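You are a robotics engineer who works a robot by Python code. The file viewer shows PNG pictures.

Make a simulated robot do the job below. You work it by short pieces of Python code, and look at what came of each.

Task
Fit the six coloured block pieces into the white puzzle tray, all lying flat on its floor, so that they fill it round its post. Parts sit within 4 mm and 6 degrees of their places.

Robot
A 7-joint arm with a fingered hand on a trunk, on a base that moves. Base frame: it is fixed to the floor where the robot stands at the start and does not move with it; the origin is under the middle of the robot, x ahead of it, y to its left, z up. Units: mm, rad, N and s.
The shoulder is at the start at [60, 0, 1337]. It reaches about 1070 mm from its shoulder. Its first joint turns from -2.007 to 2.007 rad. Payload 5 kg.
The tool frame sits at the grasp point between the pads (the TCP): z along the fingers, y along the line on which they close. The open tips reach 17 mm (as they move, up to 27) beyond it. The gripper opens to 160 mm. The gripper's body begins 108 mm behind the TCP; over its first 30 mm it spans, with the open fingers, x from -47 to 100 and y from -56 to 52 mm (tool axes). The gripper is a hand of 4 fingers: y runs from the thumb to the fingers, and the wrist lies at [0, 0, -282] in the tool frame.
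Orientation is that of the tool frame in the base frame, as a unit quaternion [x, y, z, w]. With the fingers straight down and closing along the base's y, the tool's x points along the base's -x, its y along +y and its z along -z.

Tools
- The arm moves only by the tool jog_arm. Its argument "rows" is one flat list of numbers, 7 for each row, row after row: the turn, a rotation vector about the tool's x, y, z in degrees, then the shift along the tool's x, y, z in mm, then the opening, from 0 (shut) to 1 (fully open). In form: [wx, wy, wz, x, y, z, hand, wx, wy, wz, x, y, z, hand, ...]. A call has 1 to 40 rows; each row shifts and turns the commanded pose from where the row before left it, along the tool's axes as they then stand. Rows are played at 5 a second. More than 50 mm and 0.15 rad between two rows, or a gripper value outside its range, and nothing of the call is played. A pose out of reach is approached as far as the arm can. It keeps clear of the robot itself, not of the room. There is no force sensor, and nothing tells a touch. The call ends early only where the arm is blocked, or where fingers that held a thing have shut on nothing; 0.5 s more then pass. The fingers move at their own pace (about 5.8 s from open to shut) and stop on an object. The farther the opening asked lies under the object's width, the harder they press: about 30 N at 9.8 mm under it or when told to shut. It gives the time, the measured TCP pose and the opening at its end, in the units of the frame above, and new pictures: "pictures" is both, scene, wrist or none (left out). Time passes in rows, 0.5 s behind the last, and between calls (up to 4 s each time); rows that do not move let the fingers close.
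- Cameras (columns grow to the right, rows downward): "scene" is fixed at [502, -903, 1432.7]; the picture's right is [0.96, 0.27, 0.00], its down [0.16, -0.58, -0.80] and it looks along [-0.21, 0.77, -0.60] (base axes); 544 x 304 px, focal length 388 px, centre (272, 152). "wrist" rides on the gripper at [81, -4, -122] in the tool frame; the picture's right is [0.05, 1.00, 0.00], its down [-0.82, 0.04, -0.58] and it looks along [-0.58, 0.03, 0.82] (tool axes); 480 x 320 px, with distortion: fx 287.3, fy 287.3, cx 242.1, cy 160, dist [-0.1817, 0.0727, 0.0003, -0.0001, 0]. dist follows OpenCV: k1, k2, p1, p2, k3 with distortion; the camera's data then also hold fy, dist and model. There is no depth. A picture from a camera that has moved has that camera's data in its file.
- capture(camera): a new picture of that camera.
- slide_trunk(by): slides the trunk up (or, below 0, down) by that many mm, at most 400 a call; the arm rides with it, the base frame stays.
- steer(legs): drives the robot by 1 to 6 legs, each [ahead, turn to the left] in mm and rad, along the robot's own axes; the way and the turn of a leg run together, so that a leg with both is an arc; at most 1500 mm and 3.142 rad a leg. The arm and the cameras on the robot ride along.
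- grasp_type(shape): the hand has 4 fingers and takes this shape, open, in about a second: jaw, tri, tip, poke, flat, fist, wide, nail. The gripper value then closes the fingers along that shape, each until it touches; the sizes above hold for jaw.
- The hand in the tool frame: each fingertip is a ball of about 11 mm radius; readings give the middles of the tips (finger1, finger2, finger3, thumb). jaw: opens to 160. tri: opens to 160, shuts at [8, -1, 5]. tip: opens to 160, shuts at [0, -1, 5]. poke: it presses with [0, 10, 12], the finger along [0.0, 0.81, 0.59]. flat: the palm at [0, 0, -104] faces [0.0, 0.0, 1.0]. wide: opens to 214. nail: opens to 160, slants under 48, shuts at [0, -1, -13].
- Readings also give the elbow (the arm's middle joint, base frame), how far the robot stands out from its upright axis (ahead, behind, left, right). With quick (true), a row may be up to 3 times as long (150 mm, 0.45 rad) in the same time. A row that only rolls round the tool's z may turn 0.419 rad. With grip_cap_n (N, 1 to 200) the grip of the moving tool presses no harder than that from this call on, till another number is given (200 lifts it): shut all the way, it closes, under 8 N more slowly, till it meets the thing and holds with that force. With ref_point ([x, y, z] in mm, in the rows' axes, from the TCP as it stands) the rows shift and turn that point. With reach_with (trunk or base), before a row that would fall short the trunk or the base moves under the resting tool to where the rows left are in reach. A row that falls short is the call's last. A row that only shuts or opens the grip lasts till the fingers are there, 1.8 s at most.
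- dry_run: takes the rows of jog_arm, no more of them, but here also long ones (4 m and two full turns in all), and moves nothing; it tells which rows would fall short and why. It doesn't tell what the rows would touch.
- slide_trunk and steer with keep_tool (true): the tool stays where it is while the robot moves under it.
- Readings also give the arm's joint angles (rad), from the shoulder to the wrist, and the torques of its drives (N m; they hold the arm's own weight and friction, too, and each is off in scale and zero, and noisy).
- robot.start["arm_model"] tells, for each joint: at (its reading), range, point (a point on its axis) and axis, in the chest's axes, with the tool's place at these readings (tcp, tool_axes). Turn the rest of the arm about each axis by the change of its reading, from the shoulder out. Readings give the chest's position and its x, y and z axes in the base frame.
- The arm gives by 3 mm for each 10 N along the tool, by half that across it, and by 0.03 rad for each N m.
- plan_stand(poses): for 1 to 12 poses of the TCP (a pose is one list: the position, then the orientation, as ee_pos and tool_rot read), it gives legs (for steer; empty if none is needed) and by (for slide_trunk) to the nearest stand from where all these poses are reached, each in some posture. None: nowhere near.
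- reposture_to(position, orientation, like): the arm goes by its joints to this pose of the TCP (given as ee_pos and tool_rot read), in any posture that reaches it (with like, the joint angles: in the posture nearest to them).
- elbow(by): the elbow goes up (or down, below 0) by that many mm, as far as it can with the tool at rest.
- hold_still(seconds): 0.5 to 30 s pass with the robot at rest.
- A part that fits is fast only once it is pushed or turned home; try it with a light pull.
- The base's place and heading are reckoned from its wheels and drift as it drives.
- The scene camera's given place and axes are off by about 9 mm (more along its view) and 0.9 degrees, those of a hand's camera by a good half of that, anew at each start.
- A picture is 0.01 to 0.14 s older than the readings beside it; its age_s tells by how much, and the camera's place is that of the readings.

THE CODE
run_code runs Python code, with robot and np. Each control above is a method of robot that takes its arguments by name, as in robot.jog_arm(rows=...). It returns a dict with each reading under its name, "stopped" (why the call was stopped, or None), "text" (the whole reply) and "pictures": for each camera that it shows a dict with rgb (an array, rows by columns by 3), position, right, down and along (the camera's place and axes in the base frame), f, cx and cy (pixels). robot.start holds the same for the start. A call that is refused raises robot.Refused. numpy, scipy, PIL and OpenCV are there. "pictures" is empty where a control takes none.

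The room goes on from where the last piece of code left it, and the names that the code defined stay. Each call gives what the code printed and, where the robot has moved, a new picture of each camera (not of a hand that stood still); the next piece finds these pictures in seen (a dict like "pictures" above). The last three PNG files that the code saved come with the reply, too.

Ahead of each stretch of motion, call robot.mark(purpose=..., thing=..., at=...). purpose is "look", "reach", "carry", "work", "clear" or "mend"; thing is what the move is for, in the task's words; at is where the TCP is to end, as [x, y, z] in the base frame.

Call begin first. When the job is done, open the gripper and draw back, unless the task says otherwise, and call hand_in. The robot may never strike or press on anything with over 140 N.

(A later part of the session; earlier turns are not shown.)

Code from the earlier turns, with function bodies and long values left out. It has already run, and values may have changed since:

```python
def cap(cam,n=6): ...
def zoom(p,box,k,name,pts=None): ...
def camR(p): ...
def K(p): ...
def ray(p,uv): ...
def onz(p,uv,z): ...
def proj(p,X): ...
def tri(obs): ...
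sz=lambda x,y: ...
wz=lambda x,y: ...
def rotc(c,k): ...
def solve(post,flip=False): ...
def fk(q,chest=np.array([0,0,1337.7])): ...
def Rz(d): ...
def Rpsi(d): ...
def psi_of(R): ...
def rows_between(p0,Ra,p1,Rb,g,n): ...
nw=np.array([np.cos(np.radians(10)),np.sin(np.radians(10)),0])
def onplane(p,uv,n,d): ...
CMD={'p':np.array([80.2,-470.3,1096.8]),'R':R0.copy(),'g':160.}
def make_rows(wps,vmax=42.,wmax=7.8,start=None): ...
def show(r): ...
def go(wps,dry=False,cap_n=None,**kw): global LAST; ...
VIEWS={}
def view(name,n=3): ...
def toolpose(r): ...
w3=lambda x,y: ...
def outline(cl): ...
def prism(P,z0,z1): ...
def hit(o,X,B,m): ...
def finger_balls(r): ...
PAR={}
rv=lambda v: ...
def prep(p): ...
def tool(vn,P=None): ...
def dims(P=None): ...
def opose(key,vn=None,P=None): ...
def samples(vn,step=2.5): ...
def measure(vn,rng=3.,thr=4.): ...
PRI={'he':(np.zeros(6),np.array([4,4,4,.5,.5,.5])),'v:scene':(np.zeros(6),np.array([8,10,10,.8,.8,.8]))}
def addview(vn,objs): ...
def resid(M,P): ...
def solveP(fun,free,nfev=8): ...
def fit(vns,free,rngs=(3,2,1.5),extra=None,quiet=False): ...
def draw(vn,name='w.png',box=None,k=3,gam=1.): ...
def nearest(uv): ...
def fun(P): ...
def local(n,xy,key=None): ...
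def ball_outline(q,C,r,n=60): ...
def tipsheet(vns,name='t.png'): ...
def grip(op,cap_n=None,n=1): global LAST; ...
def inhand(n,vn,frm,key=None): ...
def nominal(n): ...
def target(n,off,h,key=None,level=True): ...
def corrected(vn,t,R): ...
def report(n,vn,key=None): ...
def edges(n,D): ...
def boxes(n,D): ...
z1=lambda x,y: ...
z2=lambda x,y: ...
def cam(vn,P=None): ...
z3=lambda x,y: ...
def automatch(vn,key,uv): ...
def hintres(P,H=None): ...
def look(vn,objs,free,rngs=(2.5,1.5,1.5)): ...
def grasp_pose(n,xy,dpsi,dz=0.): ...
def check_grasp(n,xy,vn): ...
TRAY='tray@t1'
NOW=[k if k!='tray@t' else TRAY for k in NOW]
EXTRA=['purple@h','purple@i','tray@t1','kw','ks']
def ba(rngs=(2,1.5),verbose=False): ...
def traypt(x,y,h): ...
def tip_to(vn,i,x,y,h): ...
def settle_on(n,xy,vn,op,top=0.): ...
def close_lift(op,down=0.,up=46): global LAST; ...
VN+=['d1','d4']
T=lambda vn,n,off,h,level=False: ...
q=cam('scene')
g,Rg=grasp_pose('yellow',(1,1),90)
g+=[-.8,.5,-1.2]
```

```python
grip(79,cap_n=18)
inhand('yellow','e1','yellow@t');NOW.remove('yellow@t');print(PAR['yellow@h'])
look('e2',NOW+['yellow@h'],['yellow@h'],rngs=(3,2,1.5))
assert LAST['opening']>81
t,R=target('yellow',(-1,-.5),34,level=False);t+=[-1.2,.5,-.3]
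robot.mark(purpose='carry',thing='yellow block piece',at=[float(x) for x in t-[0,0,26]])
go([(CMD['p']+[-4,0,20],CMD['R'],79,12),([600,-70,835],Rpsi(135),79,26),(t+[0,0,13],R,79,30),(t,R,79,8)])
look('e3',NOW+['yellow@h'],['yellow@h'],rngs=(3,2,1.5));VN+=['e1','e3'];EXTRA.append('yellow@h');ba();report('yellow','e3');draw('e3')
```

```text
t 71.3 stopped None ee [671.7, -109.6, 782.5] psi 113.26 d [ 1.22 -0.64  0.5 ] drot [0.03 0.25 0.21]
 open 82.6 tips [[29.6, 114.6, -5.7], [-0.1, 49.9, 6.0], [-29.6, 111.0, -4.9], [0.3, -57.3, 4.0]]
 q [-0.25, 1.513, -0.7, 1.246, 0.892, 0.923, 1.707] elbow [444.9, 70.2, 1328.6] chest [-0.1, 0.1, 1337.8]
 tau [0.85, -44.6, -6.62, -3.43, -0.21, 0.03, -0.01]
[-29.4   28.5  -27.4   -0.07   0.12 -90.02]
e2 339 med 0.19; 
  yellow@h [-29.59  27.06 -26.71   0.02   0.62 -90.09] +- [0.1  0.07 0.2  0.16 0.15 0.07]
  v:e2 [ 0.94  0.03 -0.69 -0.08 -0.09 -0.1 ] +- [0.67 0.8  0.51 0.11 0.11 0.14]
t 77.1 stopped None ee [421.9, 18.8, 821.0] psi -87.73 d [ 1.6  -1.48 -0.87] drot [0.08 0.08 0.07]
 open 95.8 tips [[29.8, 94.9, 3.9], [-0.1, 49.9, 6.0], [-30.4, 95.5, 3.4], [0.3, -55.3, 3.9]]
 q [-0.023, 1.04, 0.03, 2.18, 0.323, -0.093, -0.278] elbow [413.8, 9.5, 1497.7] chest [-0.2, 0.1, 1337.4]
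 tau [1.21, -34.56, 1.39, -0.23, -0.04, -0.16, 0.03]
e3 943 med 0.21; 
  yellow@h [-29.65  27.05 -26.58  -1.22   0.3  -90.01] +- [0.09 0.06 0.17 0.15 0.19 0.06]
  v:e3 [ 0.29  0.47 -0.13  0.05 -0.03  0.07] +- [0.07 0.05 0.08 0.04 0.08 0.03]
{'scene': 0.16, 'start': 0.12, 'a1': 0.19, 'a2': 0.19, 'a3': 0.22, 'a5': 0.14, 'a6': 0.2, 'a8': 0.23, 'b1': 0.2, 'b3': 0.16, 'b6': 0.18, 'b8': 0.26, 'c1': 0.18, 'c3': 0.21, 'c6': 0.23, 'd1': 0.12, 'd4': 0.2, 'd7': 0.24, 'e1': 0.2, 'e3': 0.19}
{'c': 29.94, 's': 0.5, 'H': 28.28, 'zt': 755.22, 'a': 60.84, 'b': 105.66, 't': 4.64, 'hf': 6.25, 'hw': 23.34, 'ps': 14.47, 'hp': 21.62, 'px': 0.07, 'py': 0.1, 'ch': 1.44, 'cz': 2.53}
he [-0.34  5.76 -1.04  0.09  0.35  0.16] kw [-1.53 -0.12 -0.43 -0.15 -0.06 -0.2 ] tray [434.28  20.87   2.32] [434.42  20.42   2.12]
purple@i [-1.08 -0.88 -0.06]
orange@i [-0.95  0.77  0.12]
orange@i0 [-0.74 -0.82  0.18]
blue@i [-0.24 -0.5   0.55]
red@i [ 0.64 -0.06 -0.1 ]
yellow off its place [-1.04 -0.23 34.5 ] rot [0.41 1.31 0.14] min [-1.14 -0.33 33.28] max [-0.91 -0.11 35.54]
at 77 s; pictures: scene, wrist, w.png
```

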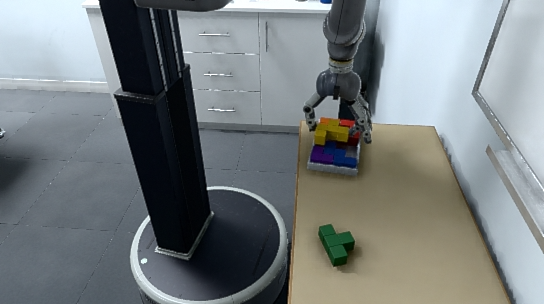

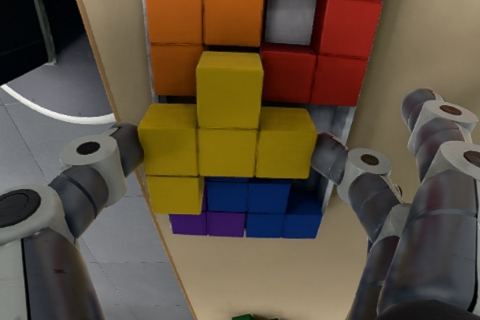

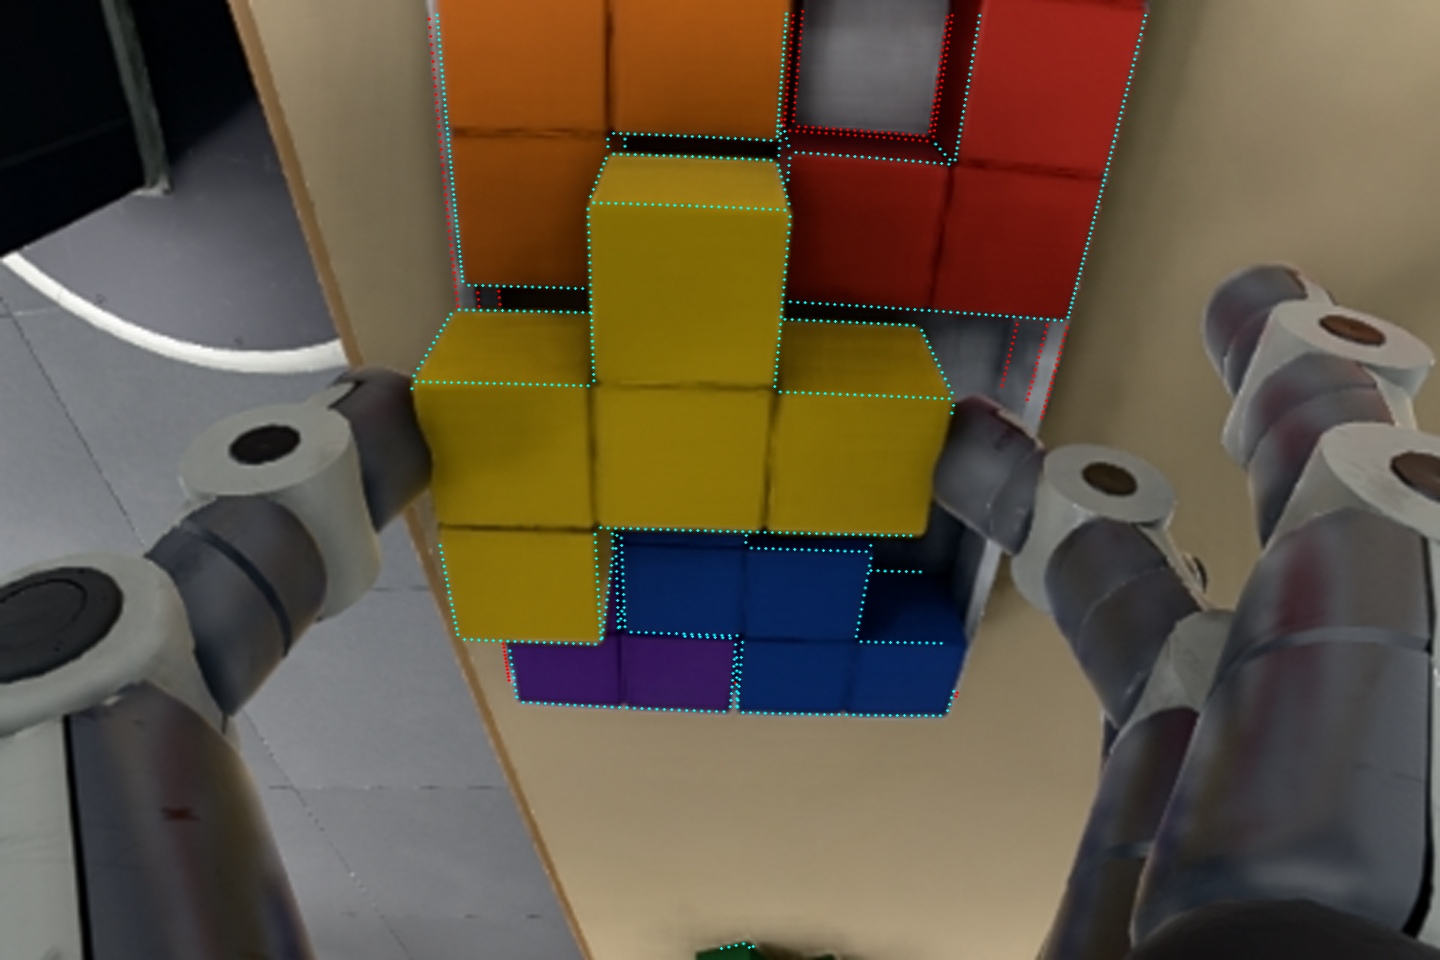

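```python
go([(*T('e3','yellow',(-1.0,-.4),23),79,3.5)])
look('e4',NOW+['yellow@h'],['yellow@h']);report('yellow','e4');draw('e4','w.png',(100,0,400,270),4)
```

```text
t 78.7 stopped None ee [420.4, 20.8, 811.9] psi -87.73 d [0.09 0.66 0.95] drot [0.19 0.15 0.21]
 open 95.8 tips [[29.8, 94.9, 3.9], [-0.1, 49.9, 6.0], [-30.4, 95.5, 3.4], [0.3, -55.3, 3.9]]
 q [-0.017, 1.068, 0.033, 2.162, 0.323, -0.106, -0.272] elbow [420.3, 10.2, 1486.3] chest [-0.2, 0.1, 1337.4]
 tau [0.73, -34.24, 1.46, -0.66, -0.07, -0.23, -0.02]
e4 949 med 0.21; 
  yellow@h [-29.62  27.01 -26.7   -1.24   0.26 -89.98] +- [0.11 0.07 0.18 0.17 0.22 0.06]
  v:e4 [ 0.66 -0.26  0.12  0.02 -0.01  0.02] +- [0.06 0.05 0.07 0.04 0.07 0.03]
yellow off its place [-1.22 -0.38 24.19] rot [0.37 1.36 0.11] min [-1.3  -0.46 22.94] max [-1.12 -0.28 25.26]
at 79 s; pictures: scene, wrist, w.png
```

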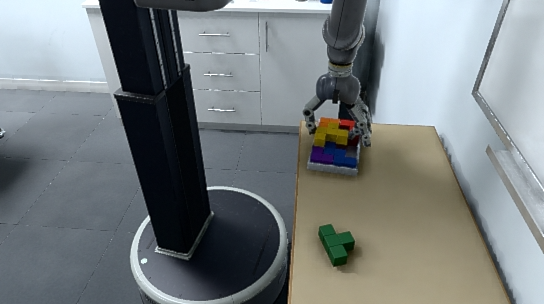

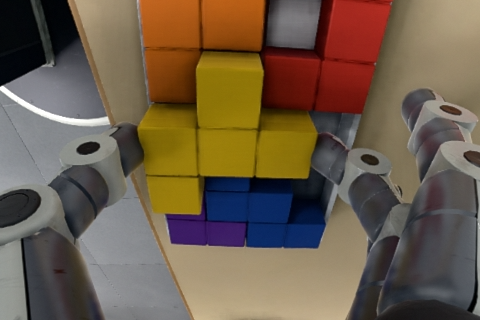

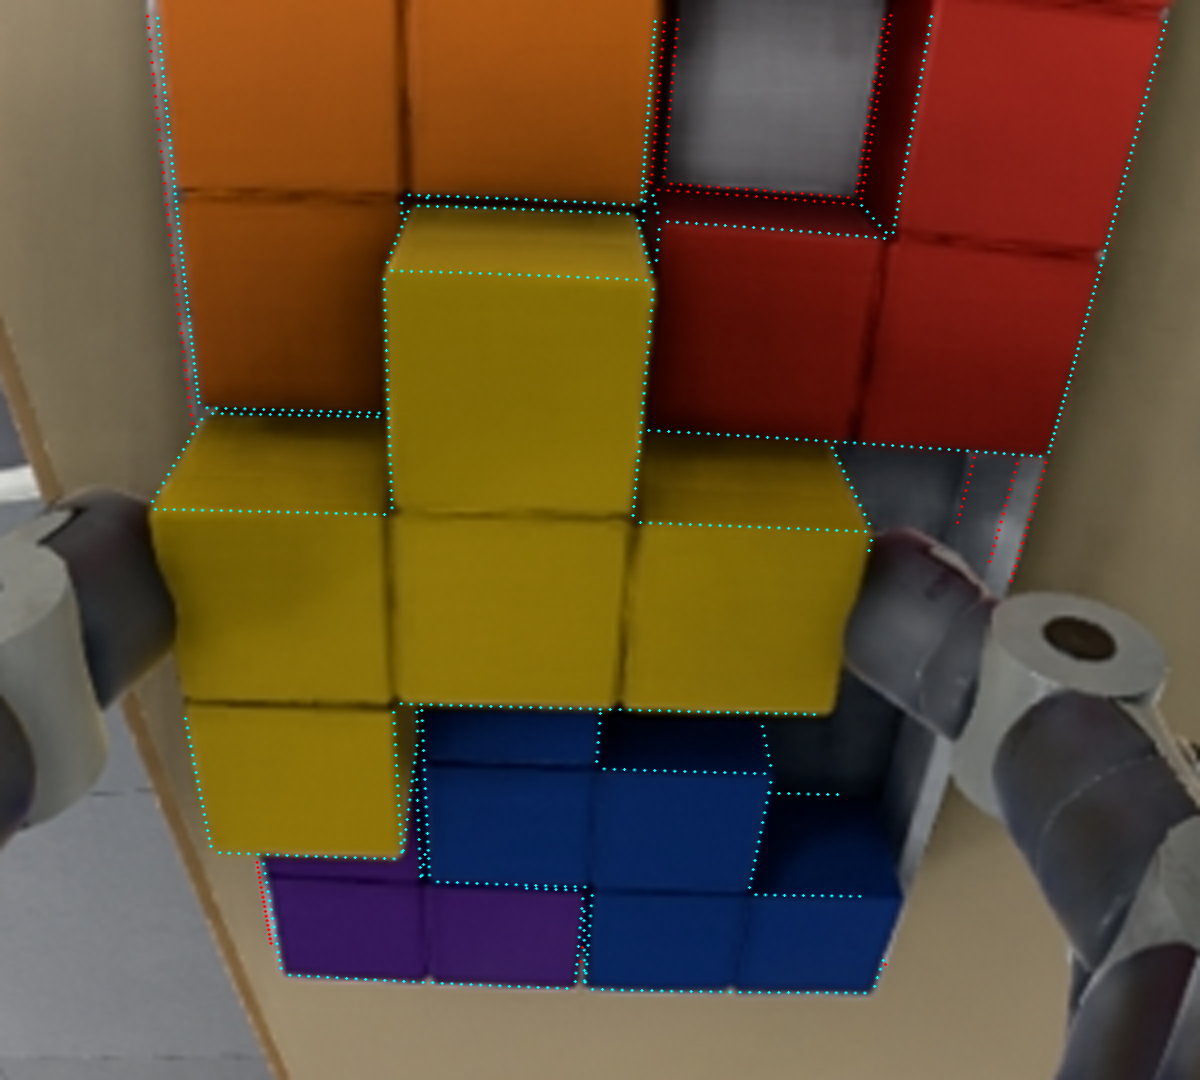

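```python
go([(*T('e4','yellow',(-.5,-.2),20),79,2.5),(*T('e4','yellow',(-.5,0),13),79,3.5),(*T('e4','yellow',(-1.0,1.0),7.3),79,3)])
look('e5',NOW+['yellow@h'],['yellow@h']);report('yellow','e5');draw('e5','w.png',(100,0,400,270),4)
```

```text
t 80.4 stopped None ee [420.8, 20.8, 796.8] psi -87.73 d [ 0.37 -0.76  2.13] drot [0.38 0.19 0.32]
 open 95.8 tips [[29.8, 94.9, 3.9], [-0.1, 49.9, 6.0], [-30.4, 95.5, 3.4], [0.3, -55.3, 3.9]]
 q [-0.016, 1.114, 0.037, 2.135, 0.325, -0.127, -0.267] elbow [422.7, 2.7, 1471.8] chest [-0.1, -0.0, 1337.4]
 tau [0.04, -33.51, 1.35, 0.23, 0.02, -0.09, -0.06]
e5 1007 med 0.22; 
  yellow@h [-29.75  27.17 -26.48  -1.11   0.28 -90.09] +- [0.2  0.07 0.28 0.15 0.18 0.07]
  v:e5 [-0.37 -0.5   0.1   0.07  0.07 -0.01] +- [0.04 0.05 0.05 0.03 0.07 0.03]
yellow off its place [-1.03  0.61  8.66] rot [ 0.44  1.17 -0.01] min [-1.05  0.6   7.54] max [-1.02  0.62  9.61]
at 80 s; pictures: scene, wrist, w.png
```

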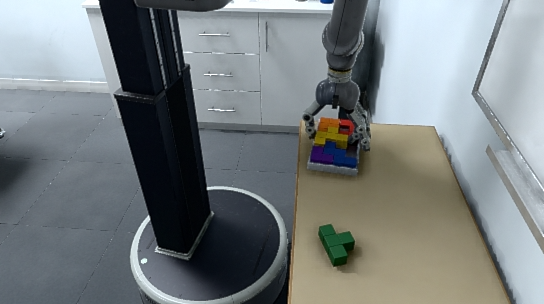

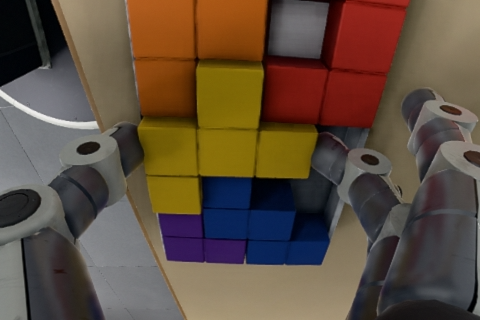

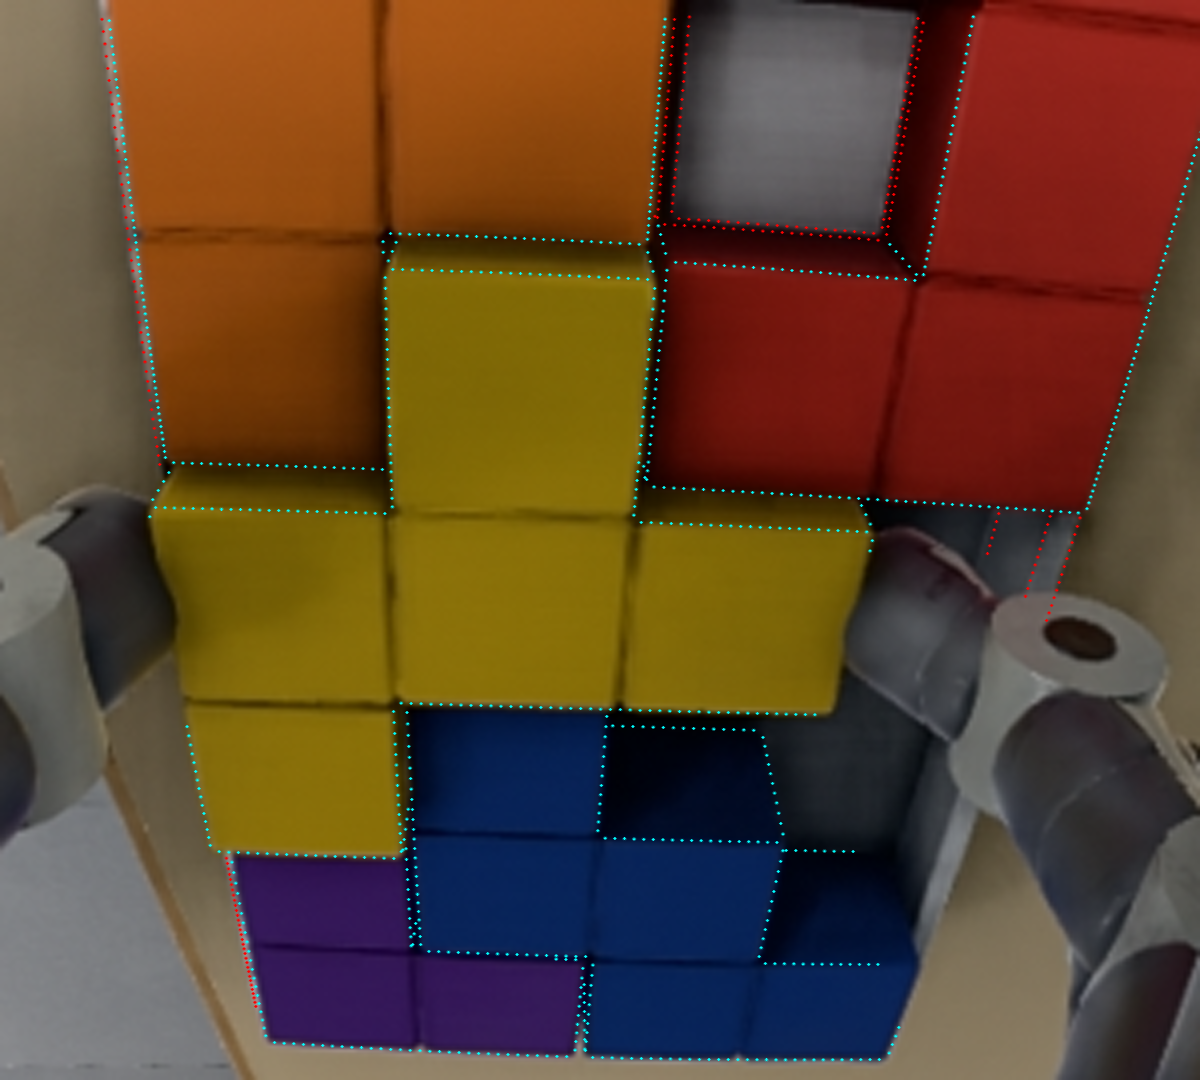

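```python
robot.mark(purpose='clear',thing='yellow block piece',at=[float(x) for x in CMD['p']+[0,0,30]])
grip(102)
PAR['yellow@i']=nominal('yellow')+[-.8,.4,0];NOW.append('yellow@i')
def renew(tag):
    """fresh pose keys for the pieces in the tray, which may have been nudged"""
    for i,k in enumerate(NOW):
        if '@i' in k:
            k2=k.split('@')[0]+'@i'+tag;PAR[k2]=PAR[k].copy();PRI[k2]=(PAR[k].copy(),np.array([.4,.4,.3]));NOW[i]=k2
    return [k for k in NOW if '@i' in k]
look('e6',NOW,['yellow@i'],rngs=(3,2,1.5));IN=renew('2');VIEWS['e6']['objs']=list(NOW);fit(['e6'],IN+['v:e6'],rngs=(1.5,1.2),quiet=True)
for k in IN:print(k,PAR[k]-nominal(k.split('@')[0]))
draw('e6','w.png',(100,0,400,270),4)
```

```text
t 81.5 stopped None ee [420.8, 21.1, 796.6] psi -87.73 d [ 0.37 -0.46  1.93] drot [0.29 0.27 0.32]
 open 102.5 tips [[29.8, 94.9, 3.9], [-0.1, 52.5, 6.5], [-30.4, 95.5, 3.4], [0.2, -57.9, 4.1]]
 q [-0.016, 1.114, 0.037, 2.135, 0.325, -0.126, -0.267] elbow [422.7, 2.7, 1471.8] chest [-0.2, 0.1, 1337.4]
 tau [0.55, -34.44, 1.11, -0.08, -0.08, -0.11, -0.01]
e6 974 med 0.22; 
  yellow@i [ 13.01  30.36 179.99] +- [0.16 0.08 0.11]
  v:e6 [-0.43 -0.37 -0.45  0.12 -0.   -0.1 ] +- [0.03 0.04 0.05 0.03 0.06 0.02]
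purple@i2 [-0.92 -1.22  0.03]
orange@i2 [-0.73  0.87  0.11]
blue@i2 [-0.15 -0.97  0.25]
red@i2 [ 0.79  0.25 -0.09]
yellow@i2 [-1.8   0.42 -0.04]
at 82 s; pictures: scene, wrist, w.png
```

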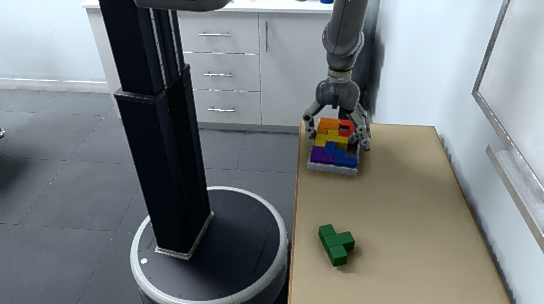

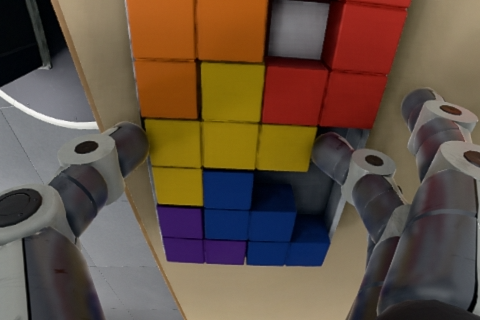

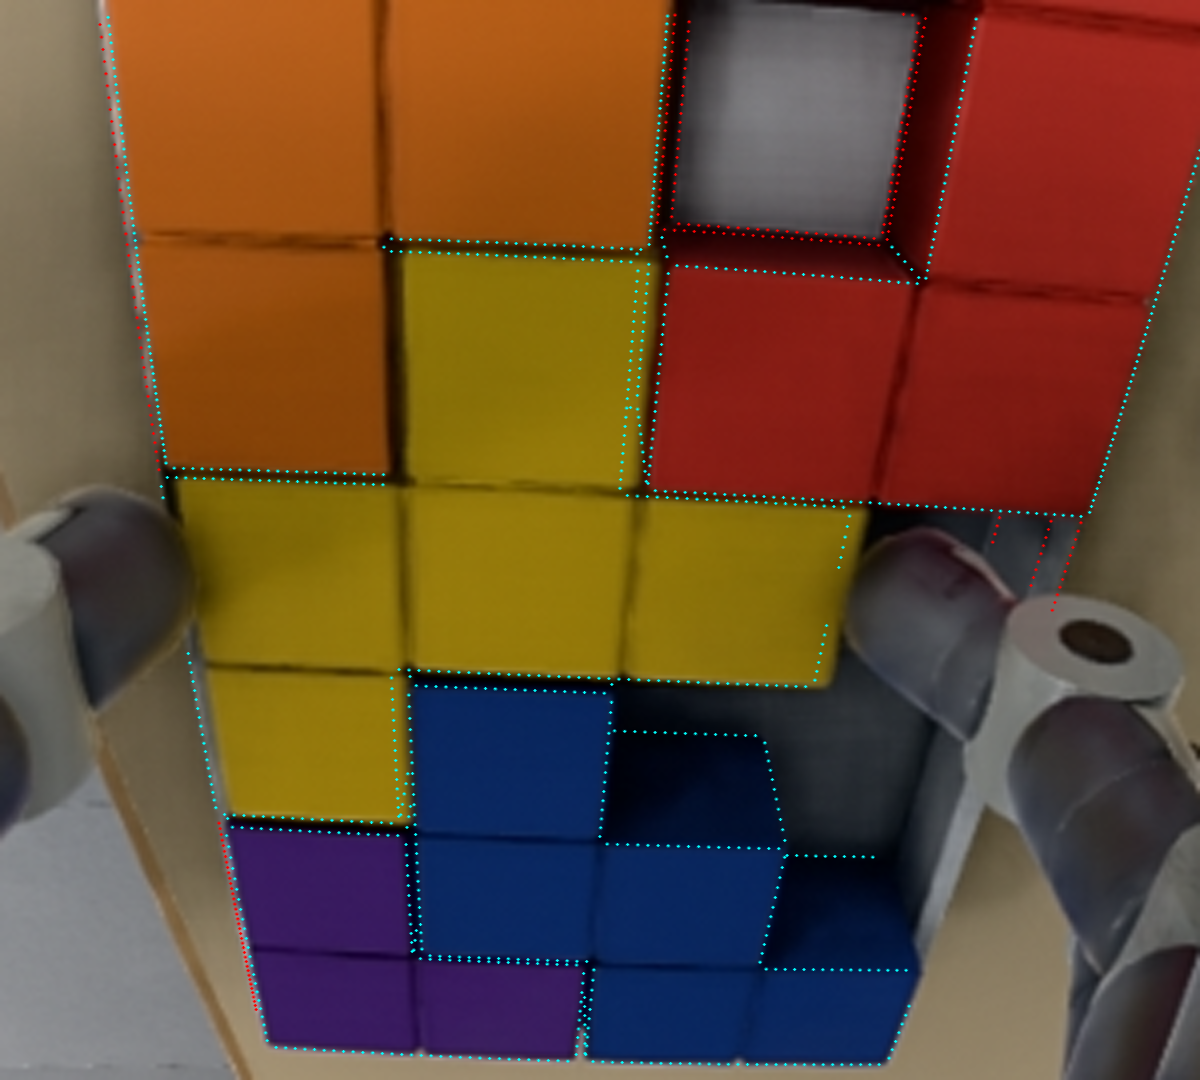

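```python
PAR['yellow@i2']=nominal('yellow')+[.2,.4,0];PRI['yellow@i2']=(PAR['yellow@i2'].copy(),np.array([1,1,1.]))
fit(['e6'],IN+['v:e6'],rngs=(1.5,1.2,1.2),quiet=True)
for k in IN:print(k,PAR[k]-nominal(k.split('@')[0]))
draw('e6','w0.png',(100,0,400,270),4)
g,Rg=grasp_pose('green',(0.5,1),90);g+=[-1.2,.5,-.8]
robot.mark(purpose='reach',thing='green block piece',at=[float(x) for x in g])
go([(CMD['p']+[0,0,26],CMD['R'],108,12),(g+[0,0,38],Rg,78,36),(g+[0,0,24],Rg,78,10)])
look('f1',NOW,['green@t'],rngs=(3,2,1.5));check_grasp('green',(.5,1),'f1');draw('f1')
```

```text
purple@i2 [-0.74 -1.31  0.06]
orange@i2 [-0.79  0.8   0.09]
blue@i2 [ 0.07 -1.    0.21]
red@i2 [ 0.77  0.28 -0.02]
yellow@i2 [ 0.5   0.37 -0.02]
t 87.1 stopped None ee [487.6, -332.5, 806.4] psi 120.92 d [ 2.59 -0.76  0.  ] drot [-0.14  0.21  0.31]
 open 78.5 tips [[30.4, 124.9, -15.2], [0.5, 49.5, 6.0], [-30.6, 124.8, -14.5], [0.2, -51.5, 4.0]]
 q [0.243, 1.295, -0.531, 1.616, 0.944, 0.661, 0.986] elbow [427.0, -112.0, 1410.4] chest [-0.1, -0.2, 1337.4]
 tau [0.8, -42.18, -4.71, -2.87, -0.08, -0.27, -0.09]
f1 270 med 0.27; 
  green@t [ 491.24 -366.04   30.56] +- [0.64 0.59 0.15]
  v:f1 [ 0.04 -1.27  0.27 -0.22 -0.01  0.02] +- [0.59 0.64 0.22 0.08 0.1  0.12]
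grasp point in tool [-0.61 -2.35 23.32] yaw 90.30688439517624
at 87 s; pictures: scene, wrist, w0.png, w.png
```

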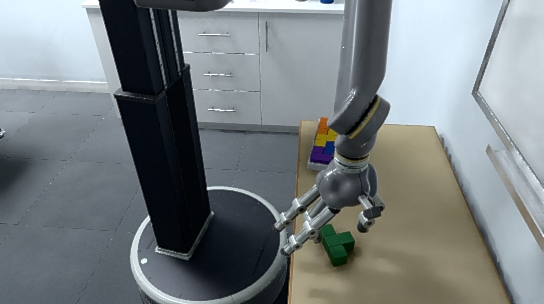

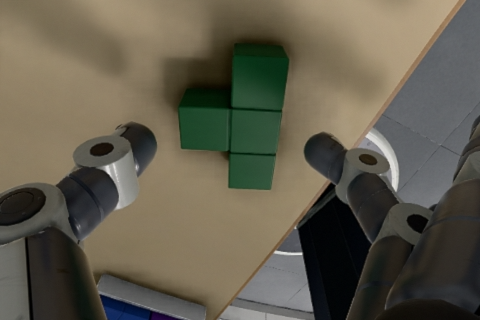

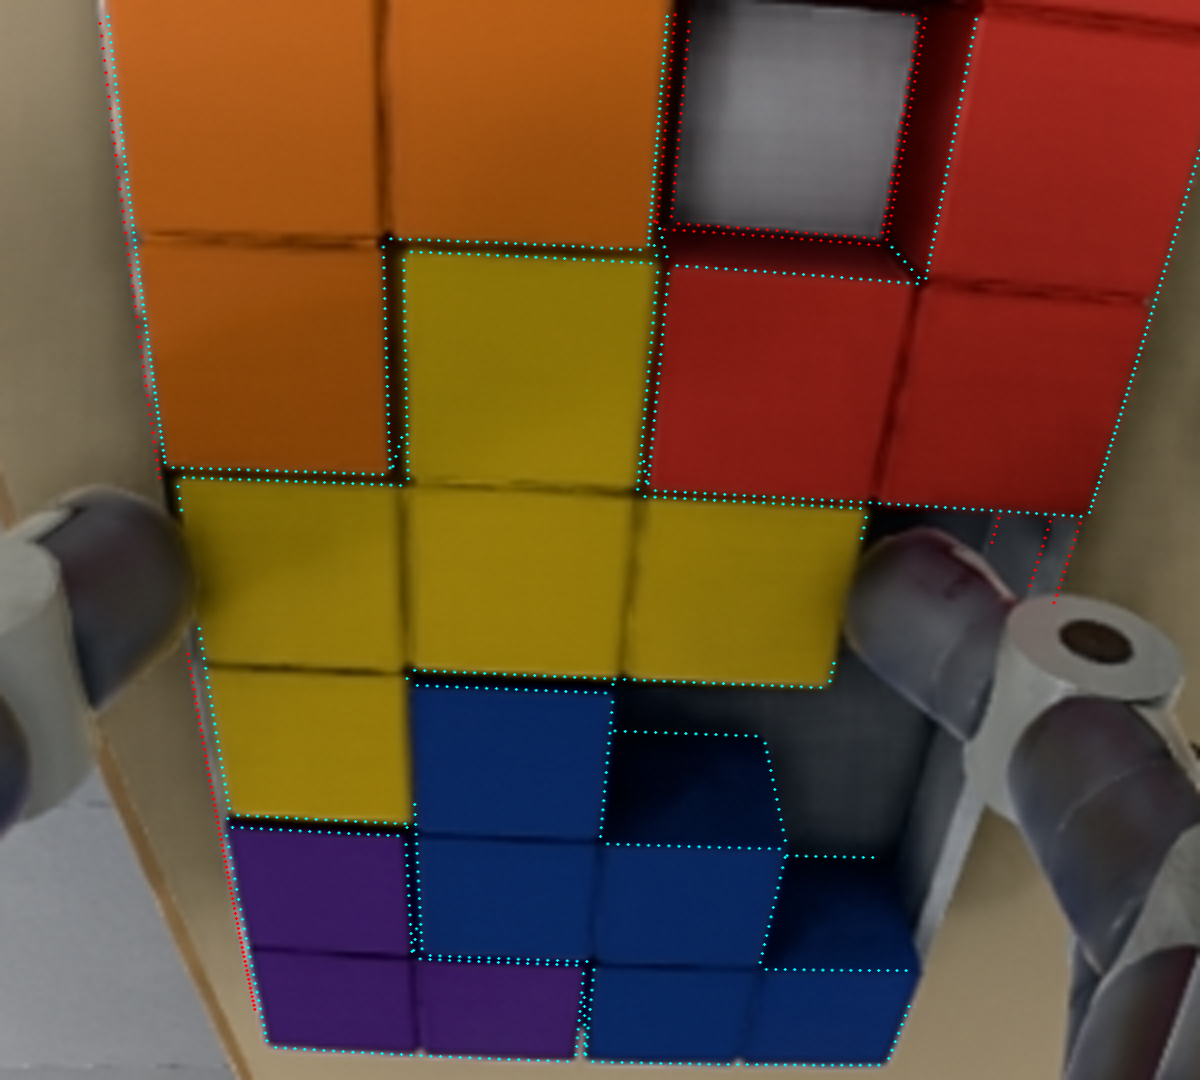

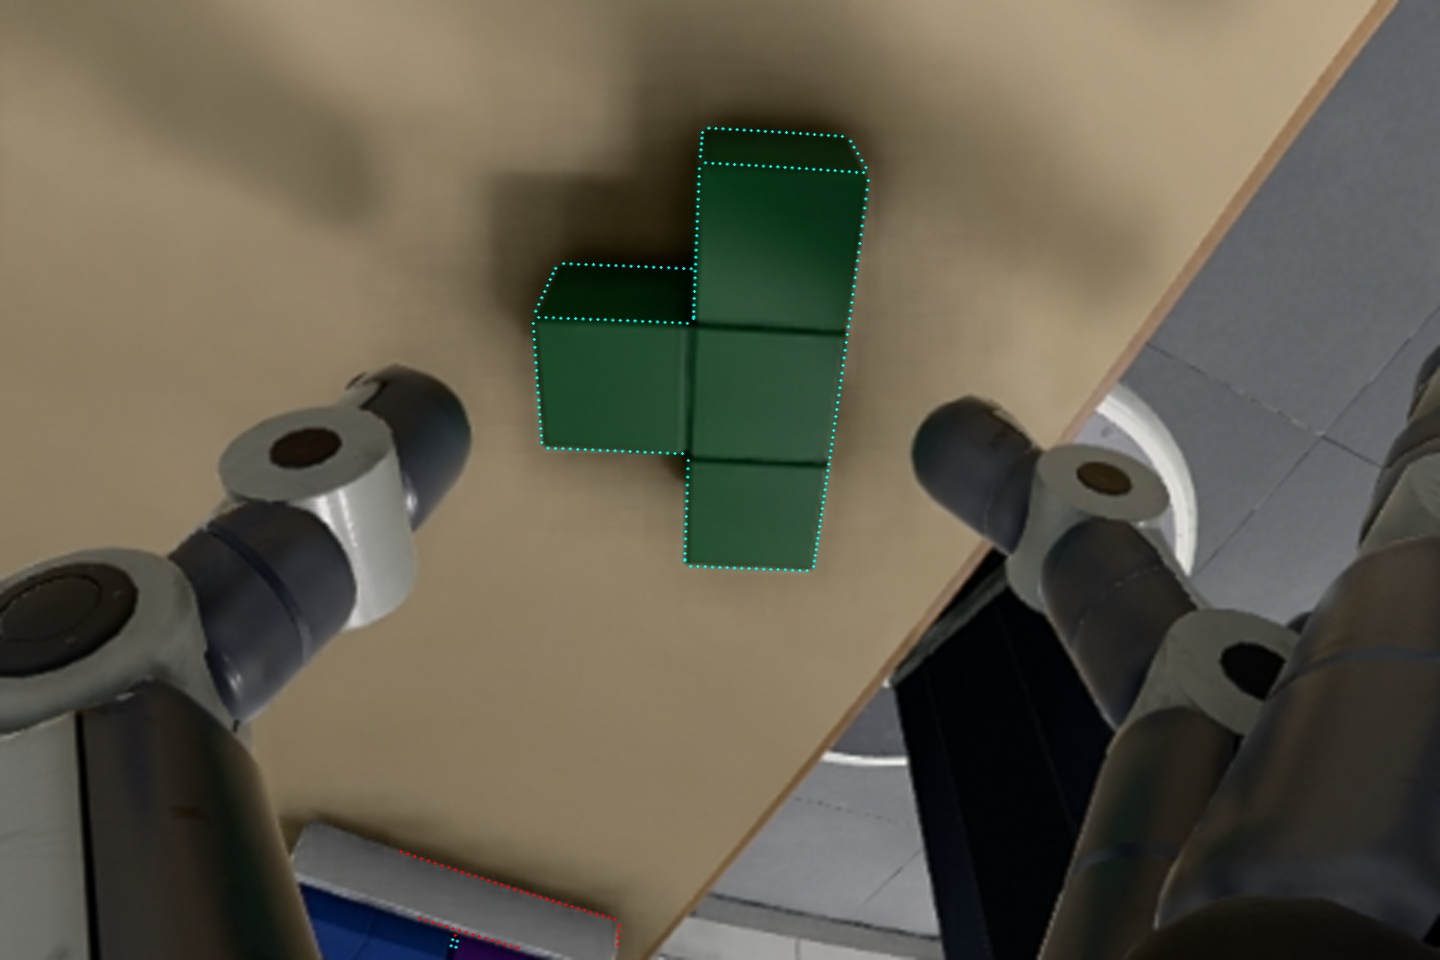

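```python
t,R=tool('f1');e=R.T@(local('green',(.5,1))-t)-[0,-1.2,0.]
go([(CMD['p']+R@e,CMD['R'],70,8)])
look('f2',NOW,['green@t'],rngs=(3,2,1.5));check_grasp('green',(.5,1),'f2')
```

```text
t 88.5 stopped None ee [487.3, -331.5, 782.2] psi 121.02 d [ 1.69 -0.74 -0.87] drot [-0.14  0.21  0.41]
 open 68.9 tips [[30.4, 124.9, -15.2], [-0.6, 44.5, 5.8], [-29.7, 122.5, -12.2], [-0.2, -46.9, 3.7]]
 q [0.257, 1.34, -0.51, 1.58, 0.969, 0.639, 0.984] elbow [429.3, -117.0, 1389.8] chest [-0.3, -0.1, 1337.4]
 tau [0.61, -40.64, -4.65, -2.77, -0.07, -0.26, -0.02]
f2 213 med 0.21; 
  green@t [ 490.98 -366.03   30.6 ] +- [0.81 0.65 0.17]
  v:f2 [ 0.05 -1.39  0.55 -0.23 -0.04  0.04] +- [0.8  0.67 0.16 0.08 0.11 0.15]
grasp point in tool [ 0.19 -1.43  0.08] yaw 90.38338133992742
at 88 s; pictures: scene, wrist
```

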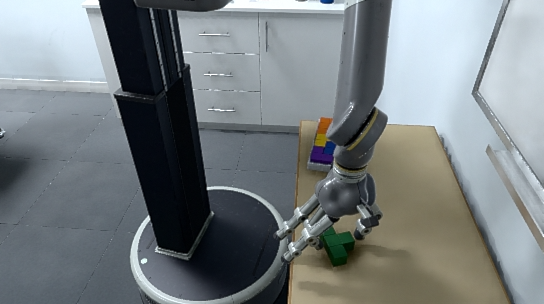

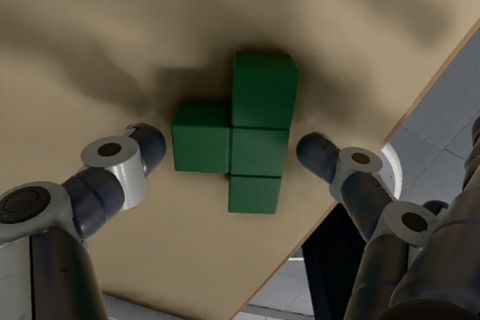

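```python
grip(49,cap_n=18)
inhand('green','f2','green@t');NOW.remove('green@t');print(PAR['green@h'])
look('f3',NOW+['green@h'],['green@h'],rngs=(3,2,1.5))
assert 51<LAST['opening']<58
t,R=target('green',(.6,-.3),33.5,level=False);t+=[-1.2,.5,-.5];R=Rz(-.1)@R
robot.mark(purpose='carry',thing='green block piece',at=[float(x) for x in t-[0,0,17]])
go([(CMD['p']+[0,4,24],CMD['R'],49,13),(t+[0,-120,13],Rpsi(215),49,30),(t+[0,0,13],R,49,30),(t,R,49,8)])
look('f4',NOW+['green@h'],['green@h'],rngs=(3,2,1.5));fit(['f4','e6'],IN+['green@h','v:f4','v:e6'],rngs=(1.5,1.2));report('green','f4');draw('f4','w.png',(40,0,360,260),4)
for k in IN:print(k,PAR[k]-nominal(k.split('@')[0]))
```

```text
t 89.8 stopped None ee [487.6, -331.5, 781.7] psi 121.02 d [ 1.99 -0.74 -1.37] drot [-0.1   0.06  0.41]
 open 53.2 tips [[30.3, 112.8, -5.6], [0.0, 37.9, 6.5], [-29.5, 109.6, -3.1], [0.6, -39.5, 4.3]]
 q [0.257, 1.342, -0.51, 1.58, 0.97, 0.637, 0.984] elbow [429.3, -117.0, 1389.8] chest [-0.1, -0.1, 1337.4]
 tau [0.36, -41.39, -4.84, -3.04, -0.16, -0.11, -0.02]
[-29.91  13.61 -28.56  -0.26  -0.25 -90.38]
f3 194 med 0.21; 
  green@h [-29.52  15.53 -27.24   0.82   1.18 -90.24] +- [0.23 0.16 0.35 0.36 0.23 0.1 ]
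  v:f3 [ 0.01 -0.33 -0.39 -0.07 -0.01  0.01] +- [0.8  0.73 0.46 0.1  0.12 0.15]
t 95.2 stopped None ee [465.4, -8.9, 822.6] psi -87.73 d [ 0.99 -1.07  0.89] drot [0.   0.   0.01]
 open 53.2 tips [[29.7, 95.3, 3.3], [0.0, 37.9, 6.5], [-30.0, 95.2, 4.2], [0.6, -39.5, 4.3]]
 q [0.01, 1.047, -0.01, 2.066, 0.253, 0.033, -0.323] elbow [415.3, -3.0, 1495.7] chest [-0.0, 0.1, 1337.4]
 tau [1.16, -37.06, 0.88, -1.38, 0.07, -0.19, 0.04]
f4 651 med 0.20; 
  green@h [-29.96  15.26 -27.27   0.18   0.83 -90.28] +- [0.12 0.1  0.32 0.29 0.3  0.08]
  v:f4 [-0.54  0.2  -0.6  -0.23 -0.1  -0.02] +- [0.09 0.07 0.12 0.06 0.09 0.05]
f4 610 med 0.18; e6 1067 med 0.16; 
  purple@i2 [-15.7  -91.13  90.09] +- [0.12 0.15 0.17]
  orange@i2 [-45.8   30.72   0.03] +- [0.06 0.09 0.1 ]
  blue@i2 [ 45.03 -90.76  90.19] +- [0.12 0.13 0.11]
  red@i2 [ 45.74  90.09 179.97] +- [0.09 0.09 0.09]
  yellow@i2 [ 15.49  30.27 179.98] +- [0.06 0.08 0.07]
  green@h [-29.99  15.28 -27.18   0.24   0.92 -90.27] +- [0.12 0.11 0.34 0.3  0.32 0.09]
  v:f4 [-0.51  0.16 -0.59 -0.16 -0.08 -0.01] +- [0.11 0.11 0.13 0.07 0.1  0.07]
  v:e6 [-0.16 -0.28 -0.31  0.08  0.02  0.05] +- [0.05 0.07 0.07 0.04 0.06 0.04]
green off its place [-0.75  0.15 32.8 ] rot [ 0.7  -0.23 -0.19] min [-0.9   0.04 32.25] max [-0.6   0.25 33.47]
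purple@i2 [-0.72 -1.3   0.09]
orange@i2 [-0.88  0.77  0.03]
blue@i2 [ 0.12 -0.92  0.19]
red@i2 [ 0.82  0.26 -0.03]
yellow@i2 [ 0.51  0.33 -0.02]
at 95 s; pictures: scene, wrist, w.png
```

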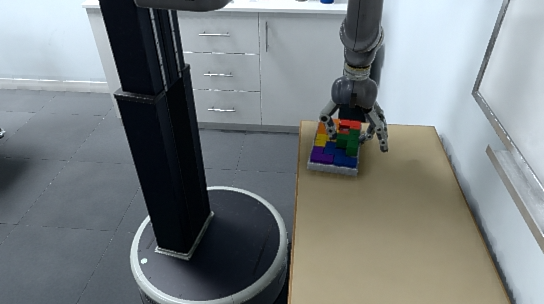

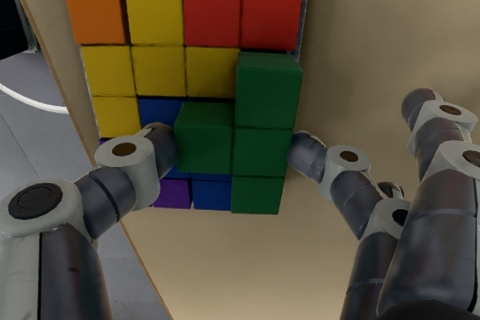

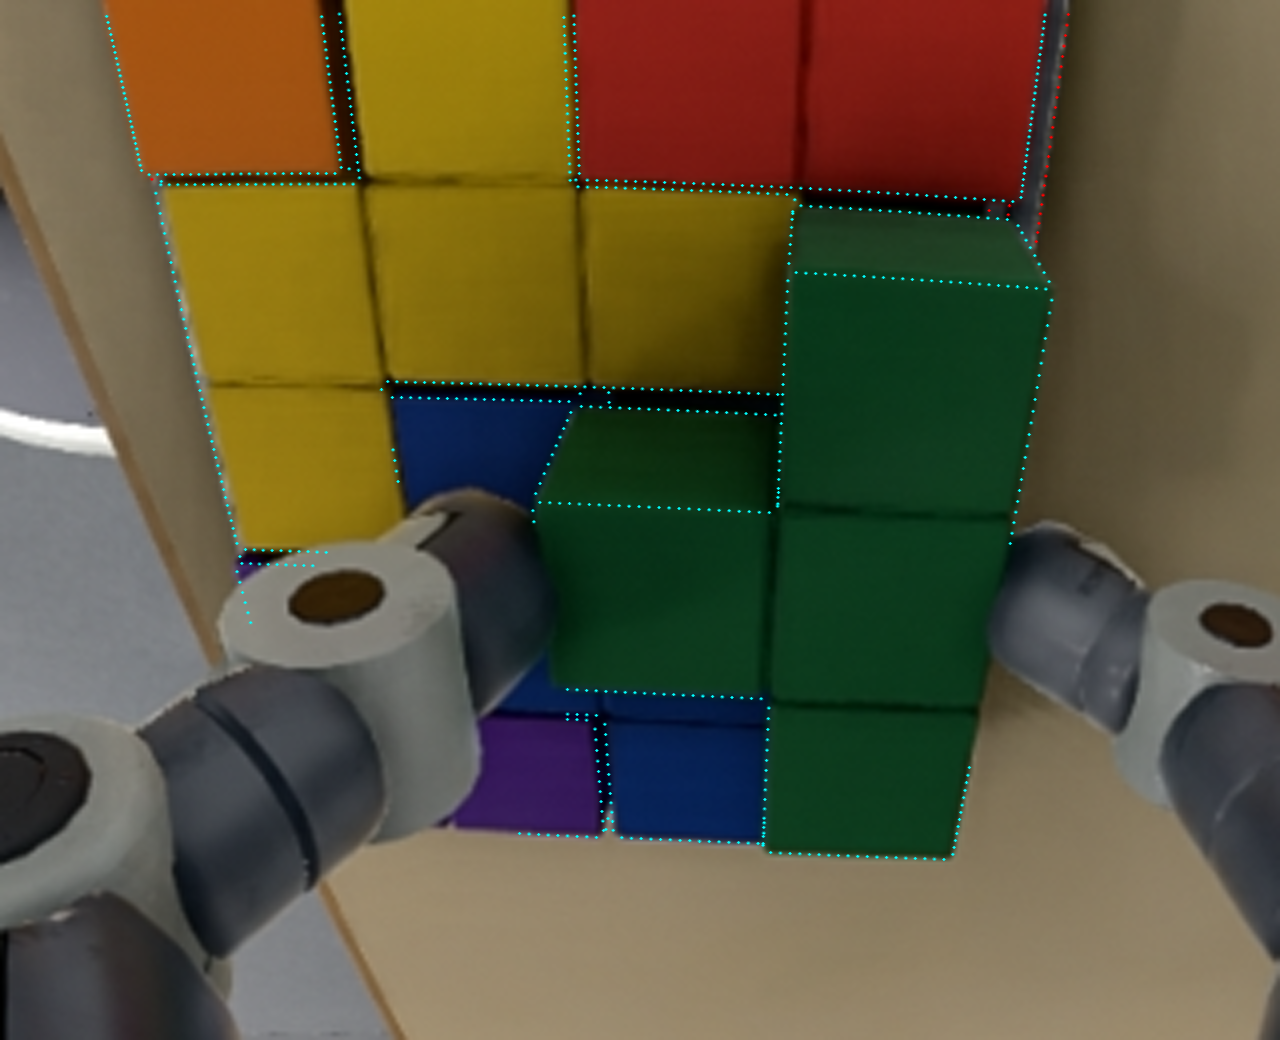

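```python
go([(*T('f4','green',(1.2,-.3),31.5),49,1.5),(*T('f4','green',(1.0,-.3),26),49,3),(*T('f4','green',(.3,-.3),22),49,3)])
look('f5',NOW+['green@h'],['green@h'],rngs=(2,1.5,1.2));report('green','f5');draw('f5','w.png',(40,0,360,260),4)
```

```text
t 97.0 stopped None ee [467.7, -8.5, 810.4] psi -87.25 d [ 2.22 -0.16  0.04] drot [-0.14  0.07  0.3 ]
 open 53.2 tips [[29.7, 95.3, 3.3], [0.0, 37.9, 6.5], [-30.0, 95.2, 4.2], [0.6, -39.5, 4.3]]
 q [0.014, 1.079, -0.007, 2.042, 0.25, 0.024, -0.325] elbow [419.1, -8.8, 1484.8] chest [-0.2, -0.0, 1337.4]
 tau [0.27, -36.45, 0.94, -1.25, -0.06, -0.22, -0.05]
f5 683 med 0.16; 
  green@h [-29.78  15.37 -27.47   0.27   0.72 -90.33] +- [0.22 0.17 0.41 0.4  0.38 0.08]
  v:f5 [-0.64  0.03  0.25 -0.05 -0.08 -0.1 ] +- [0.06 0.06 0.1  0.06 0.08 0.04]
green off its place [ 1.24 -0.15 21.74] rot [ 0.71 -0.28  0.1 ] min [ 1.16 -0.21 21.18] max [ 1.32 -0.1  22.45]
at 97 s; pictures: scene, wrist, w.png
```

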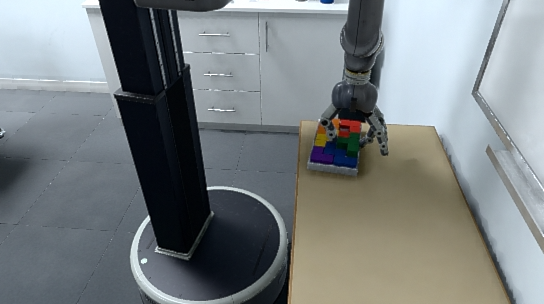

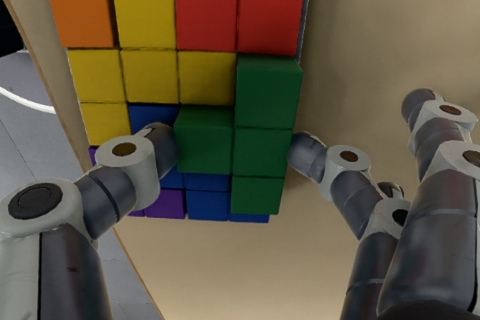

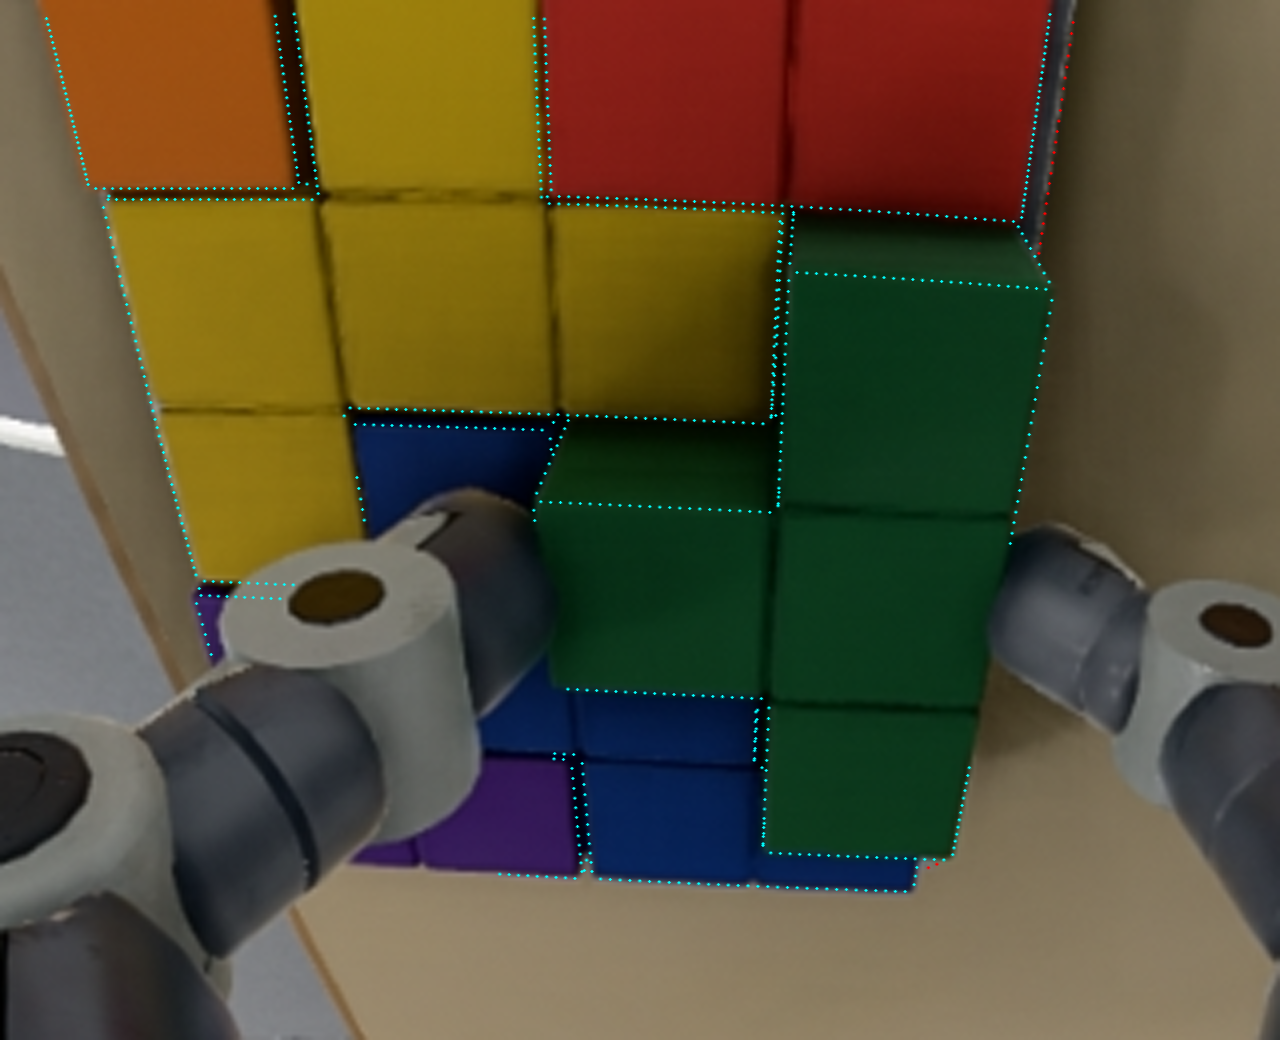

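```python
Rt=opose(TRAY)[1]
go([(CMD['p']+Rt@[-1.4,-.1,-1.7],CMD['R'],49,1.5),(CMD['p']+Rt@[-1.4,-.1,-5.7],CMD['R'],49,2)])
look('f6',NOW+['green@h'],['green@h'],rngs=(2,1.5,1.2));report('green','f6');draw('f6','w.png',(40,0,360,260),4)
```

```text
t 98.4 stopped None ee [465.4, -7.2, 806.5] psi -87.41 d [1.31 1.29 1.84] drot [-0.23  0.15  0.14]
 open 53.6 tips [[29.7, 95.3, 3.3], [0.0, 37.9, 6.5], [-30.0, 95.2, 4.2], [0.6, -39.5, 4.3]]
 q [0.016, 1.091, -0.005, 2.037, 0.25, 0.021, -0.323] elbow [418.9, -4.7, 1481.7] chest [-0.3, 0.1, 1337.5]
 tau [0.18, -33.45, 0.92, -1.1, -0.18, -0.16, -0.05]
f6 680 med 0.17; 
  green@h [-29.98  15.07 -27.58  -0.43   0.33 -90.36] +- [0.32 0.16 0.49 0.35 0.37 0.08]
  v:f6 [-0.26 -1.16 -0.79 -0.18 -0.09 -0.07] +- [0.05 0.05 0.08 0.05 0.07 0.04]
green off its place [-0.61 -0.38 16.82] rot [ 0.11  0.53 -0.  ] min [-0.61 -0.38 16.45] max [-0.6  -0.38 17.13]
at 98 s; pictures: scene, wrist, w.png
```

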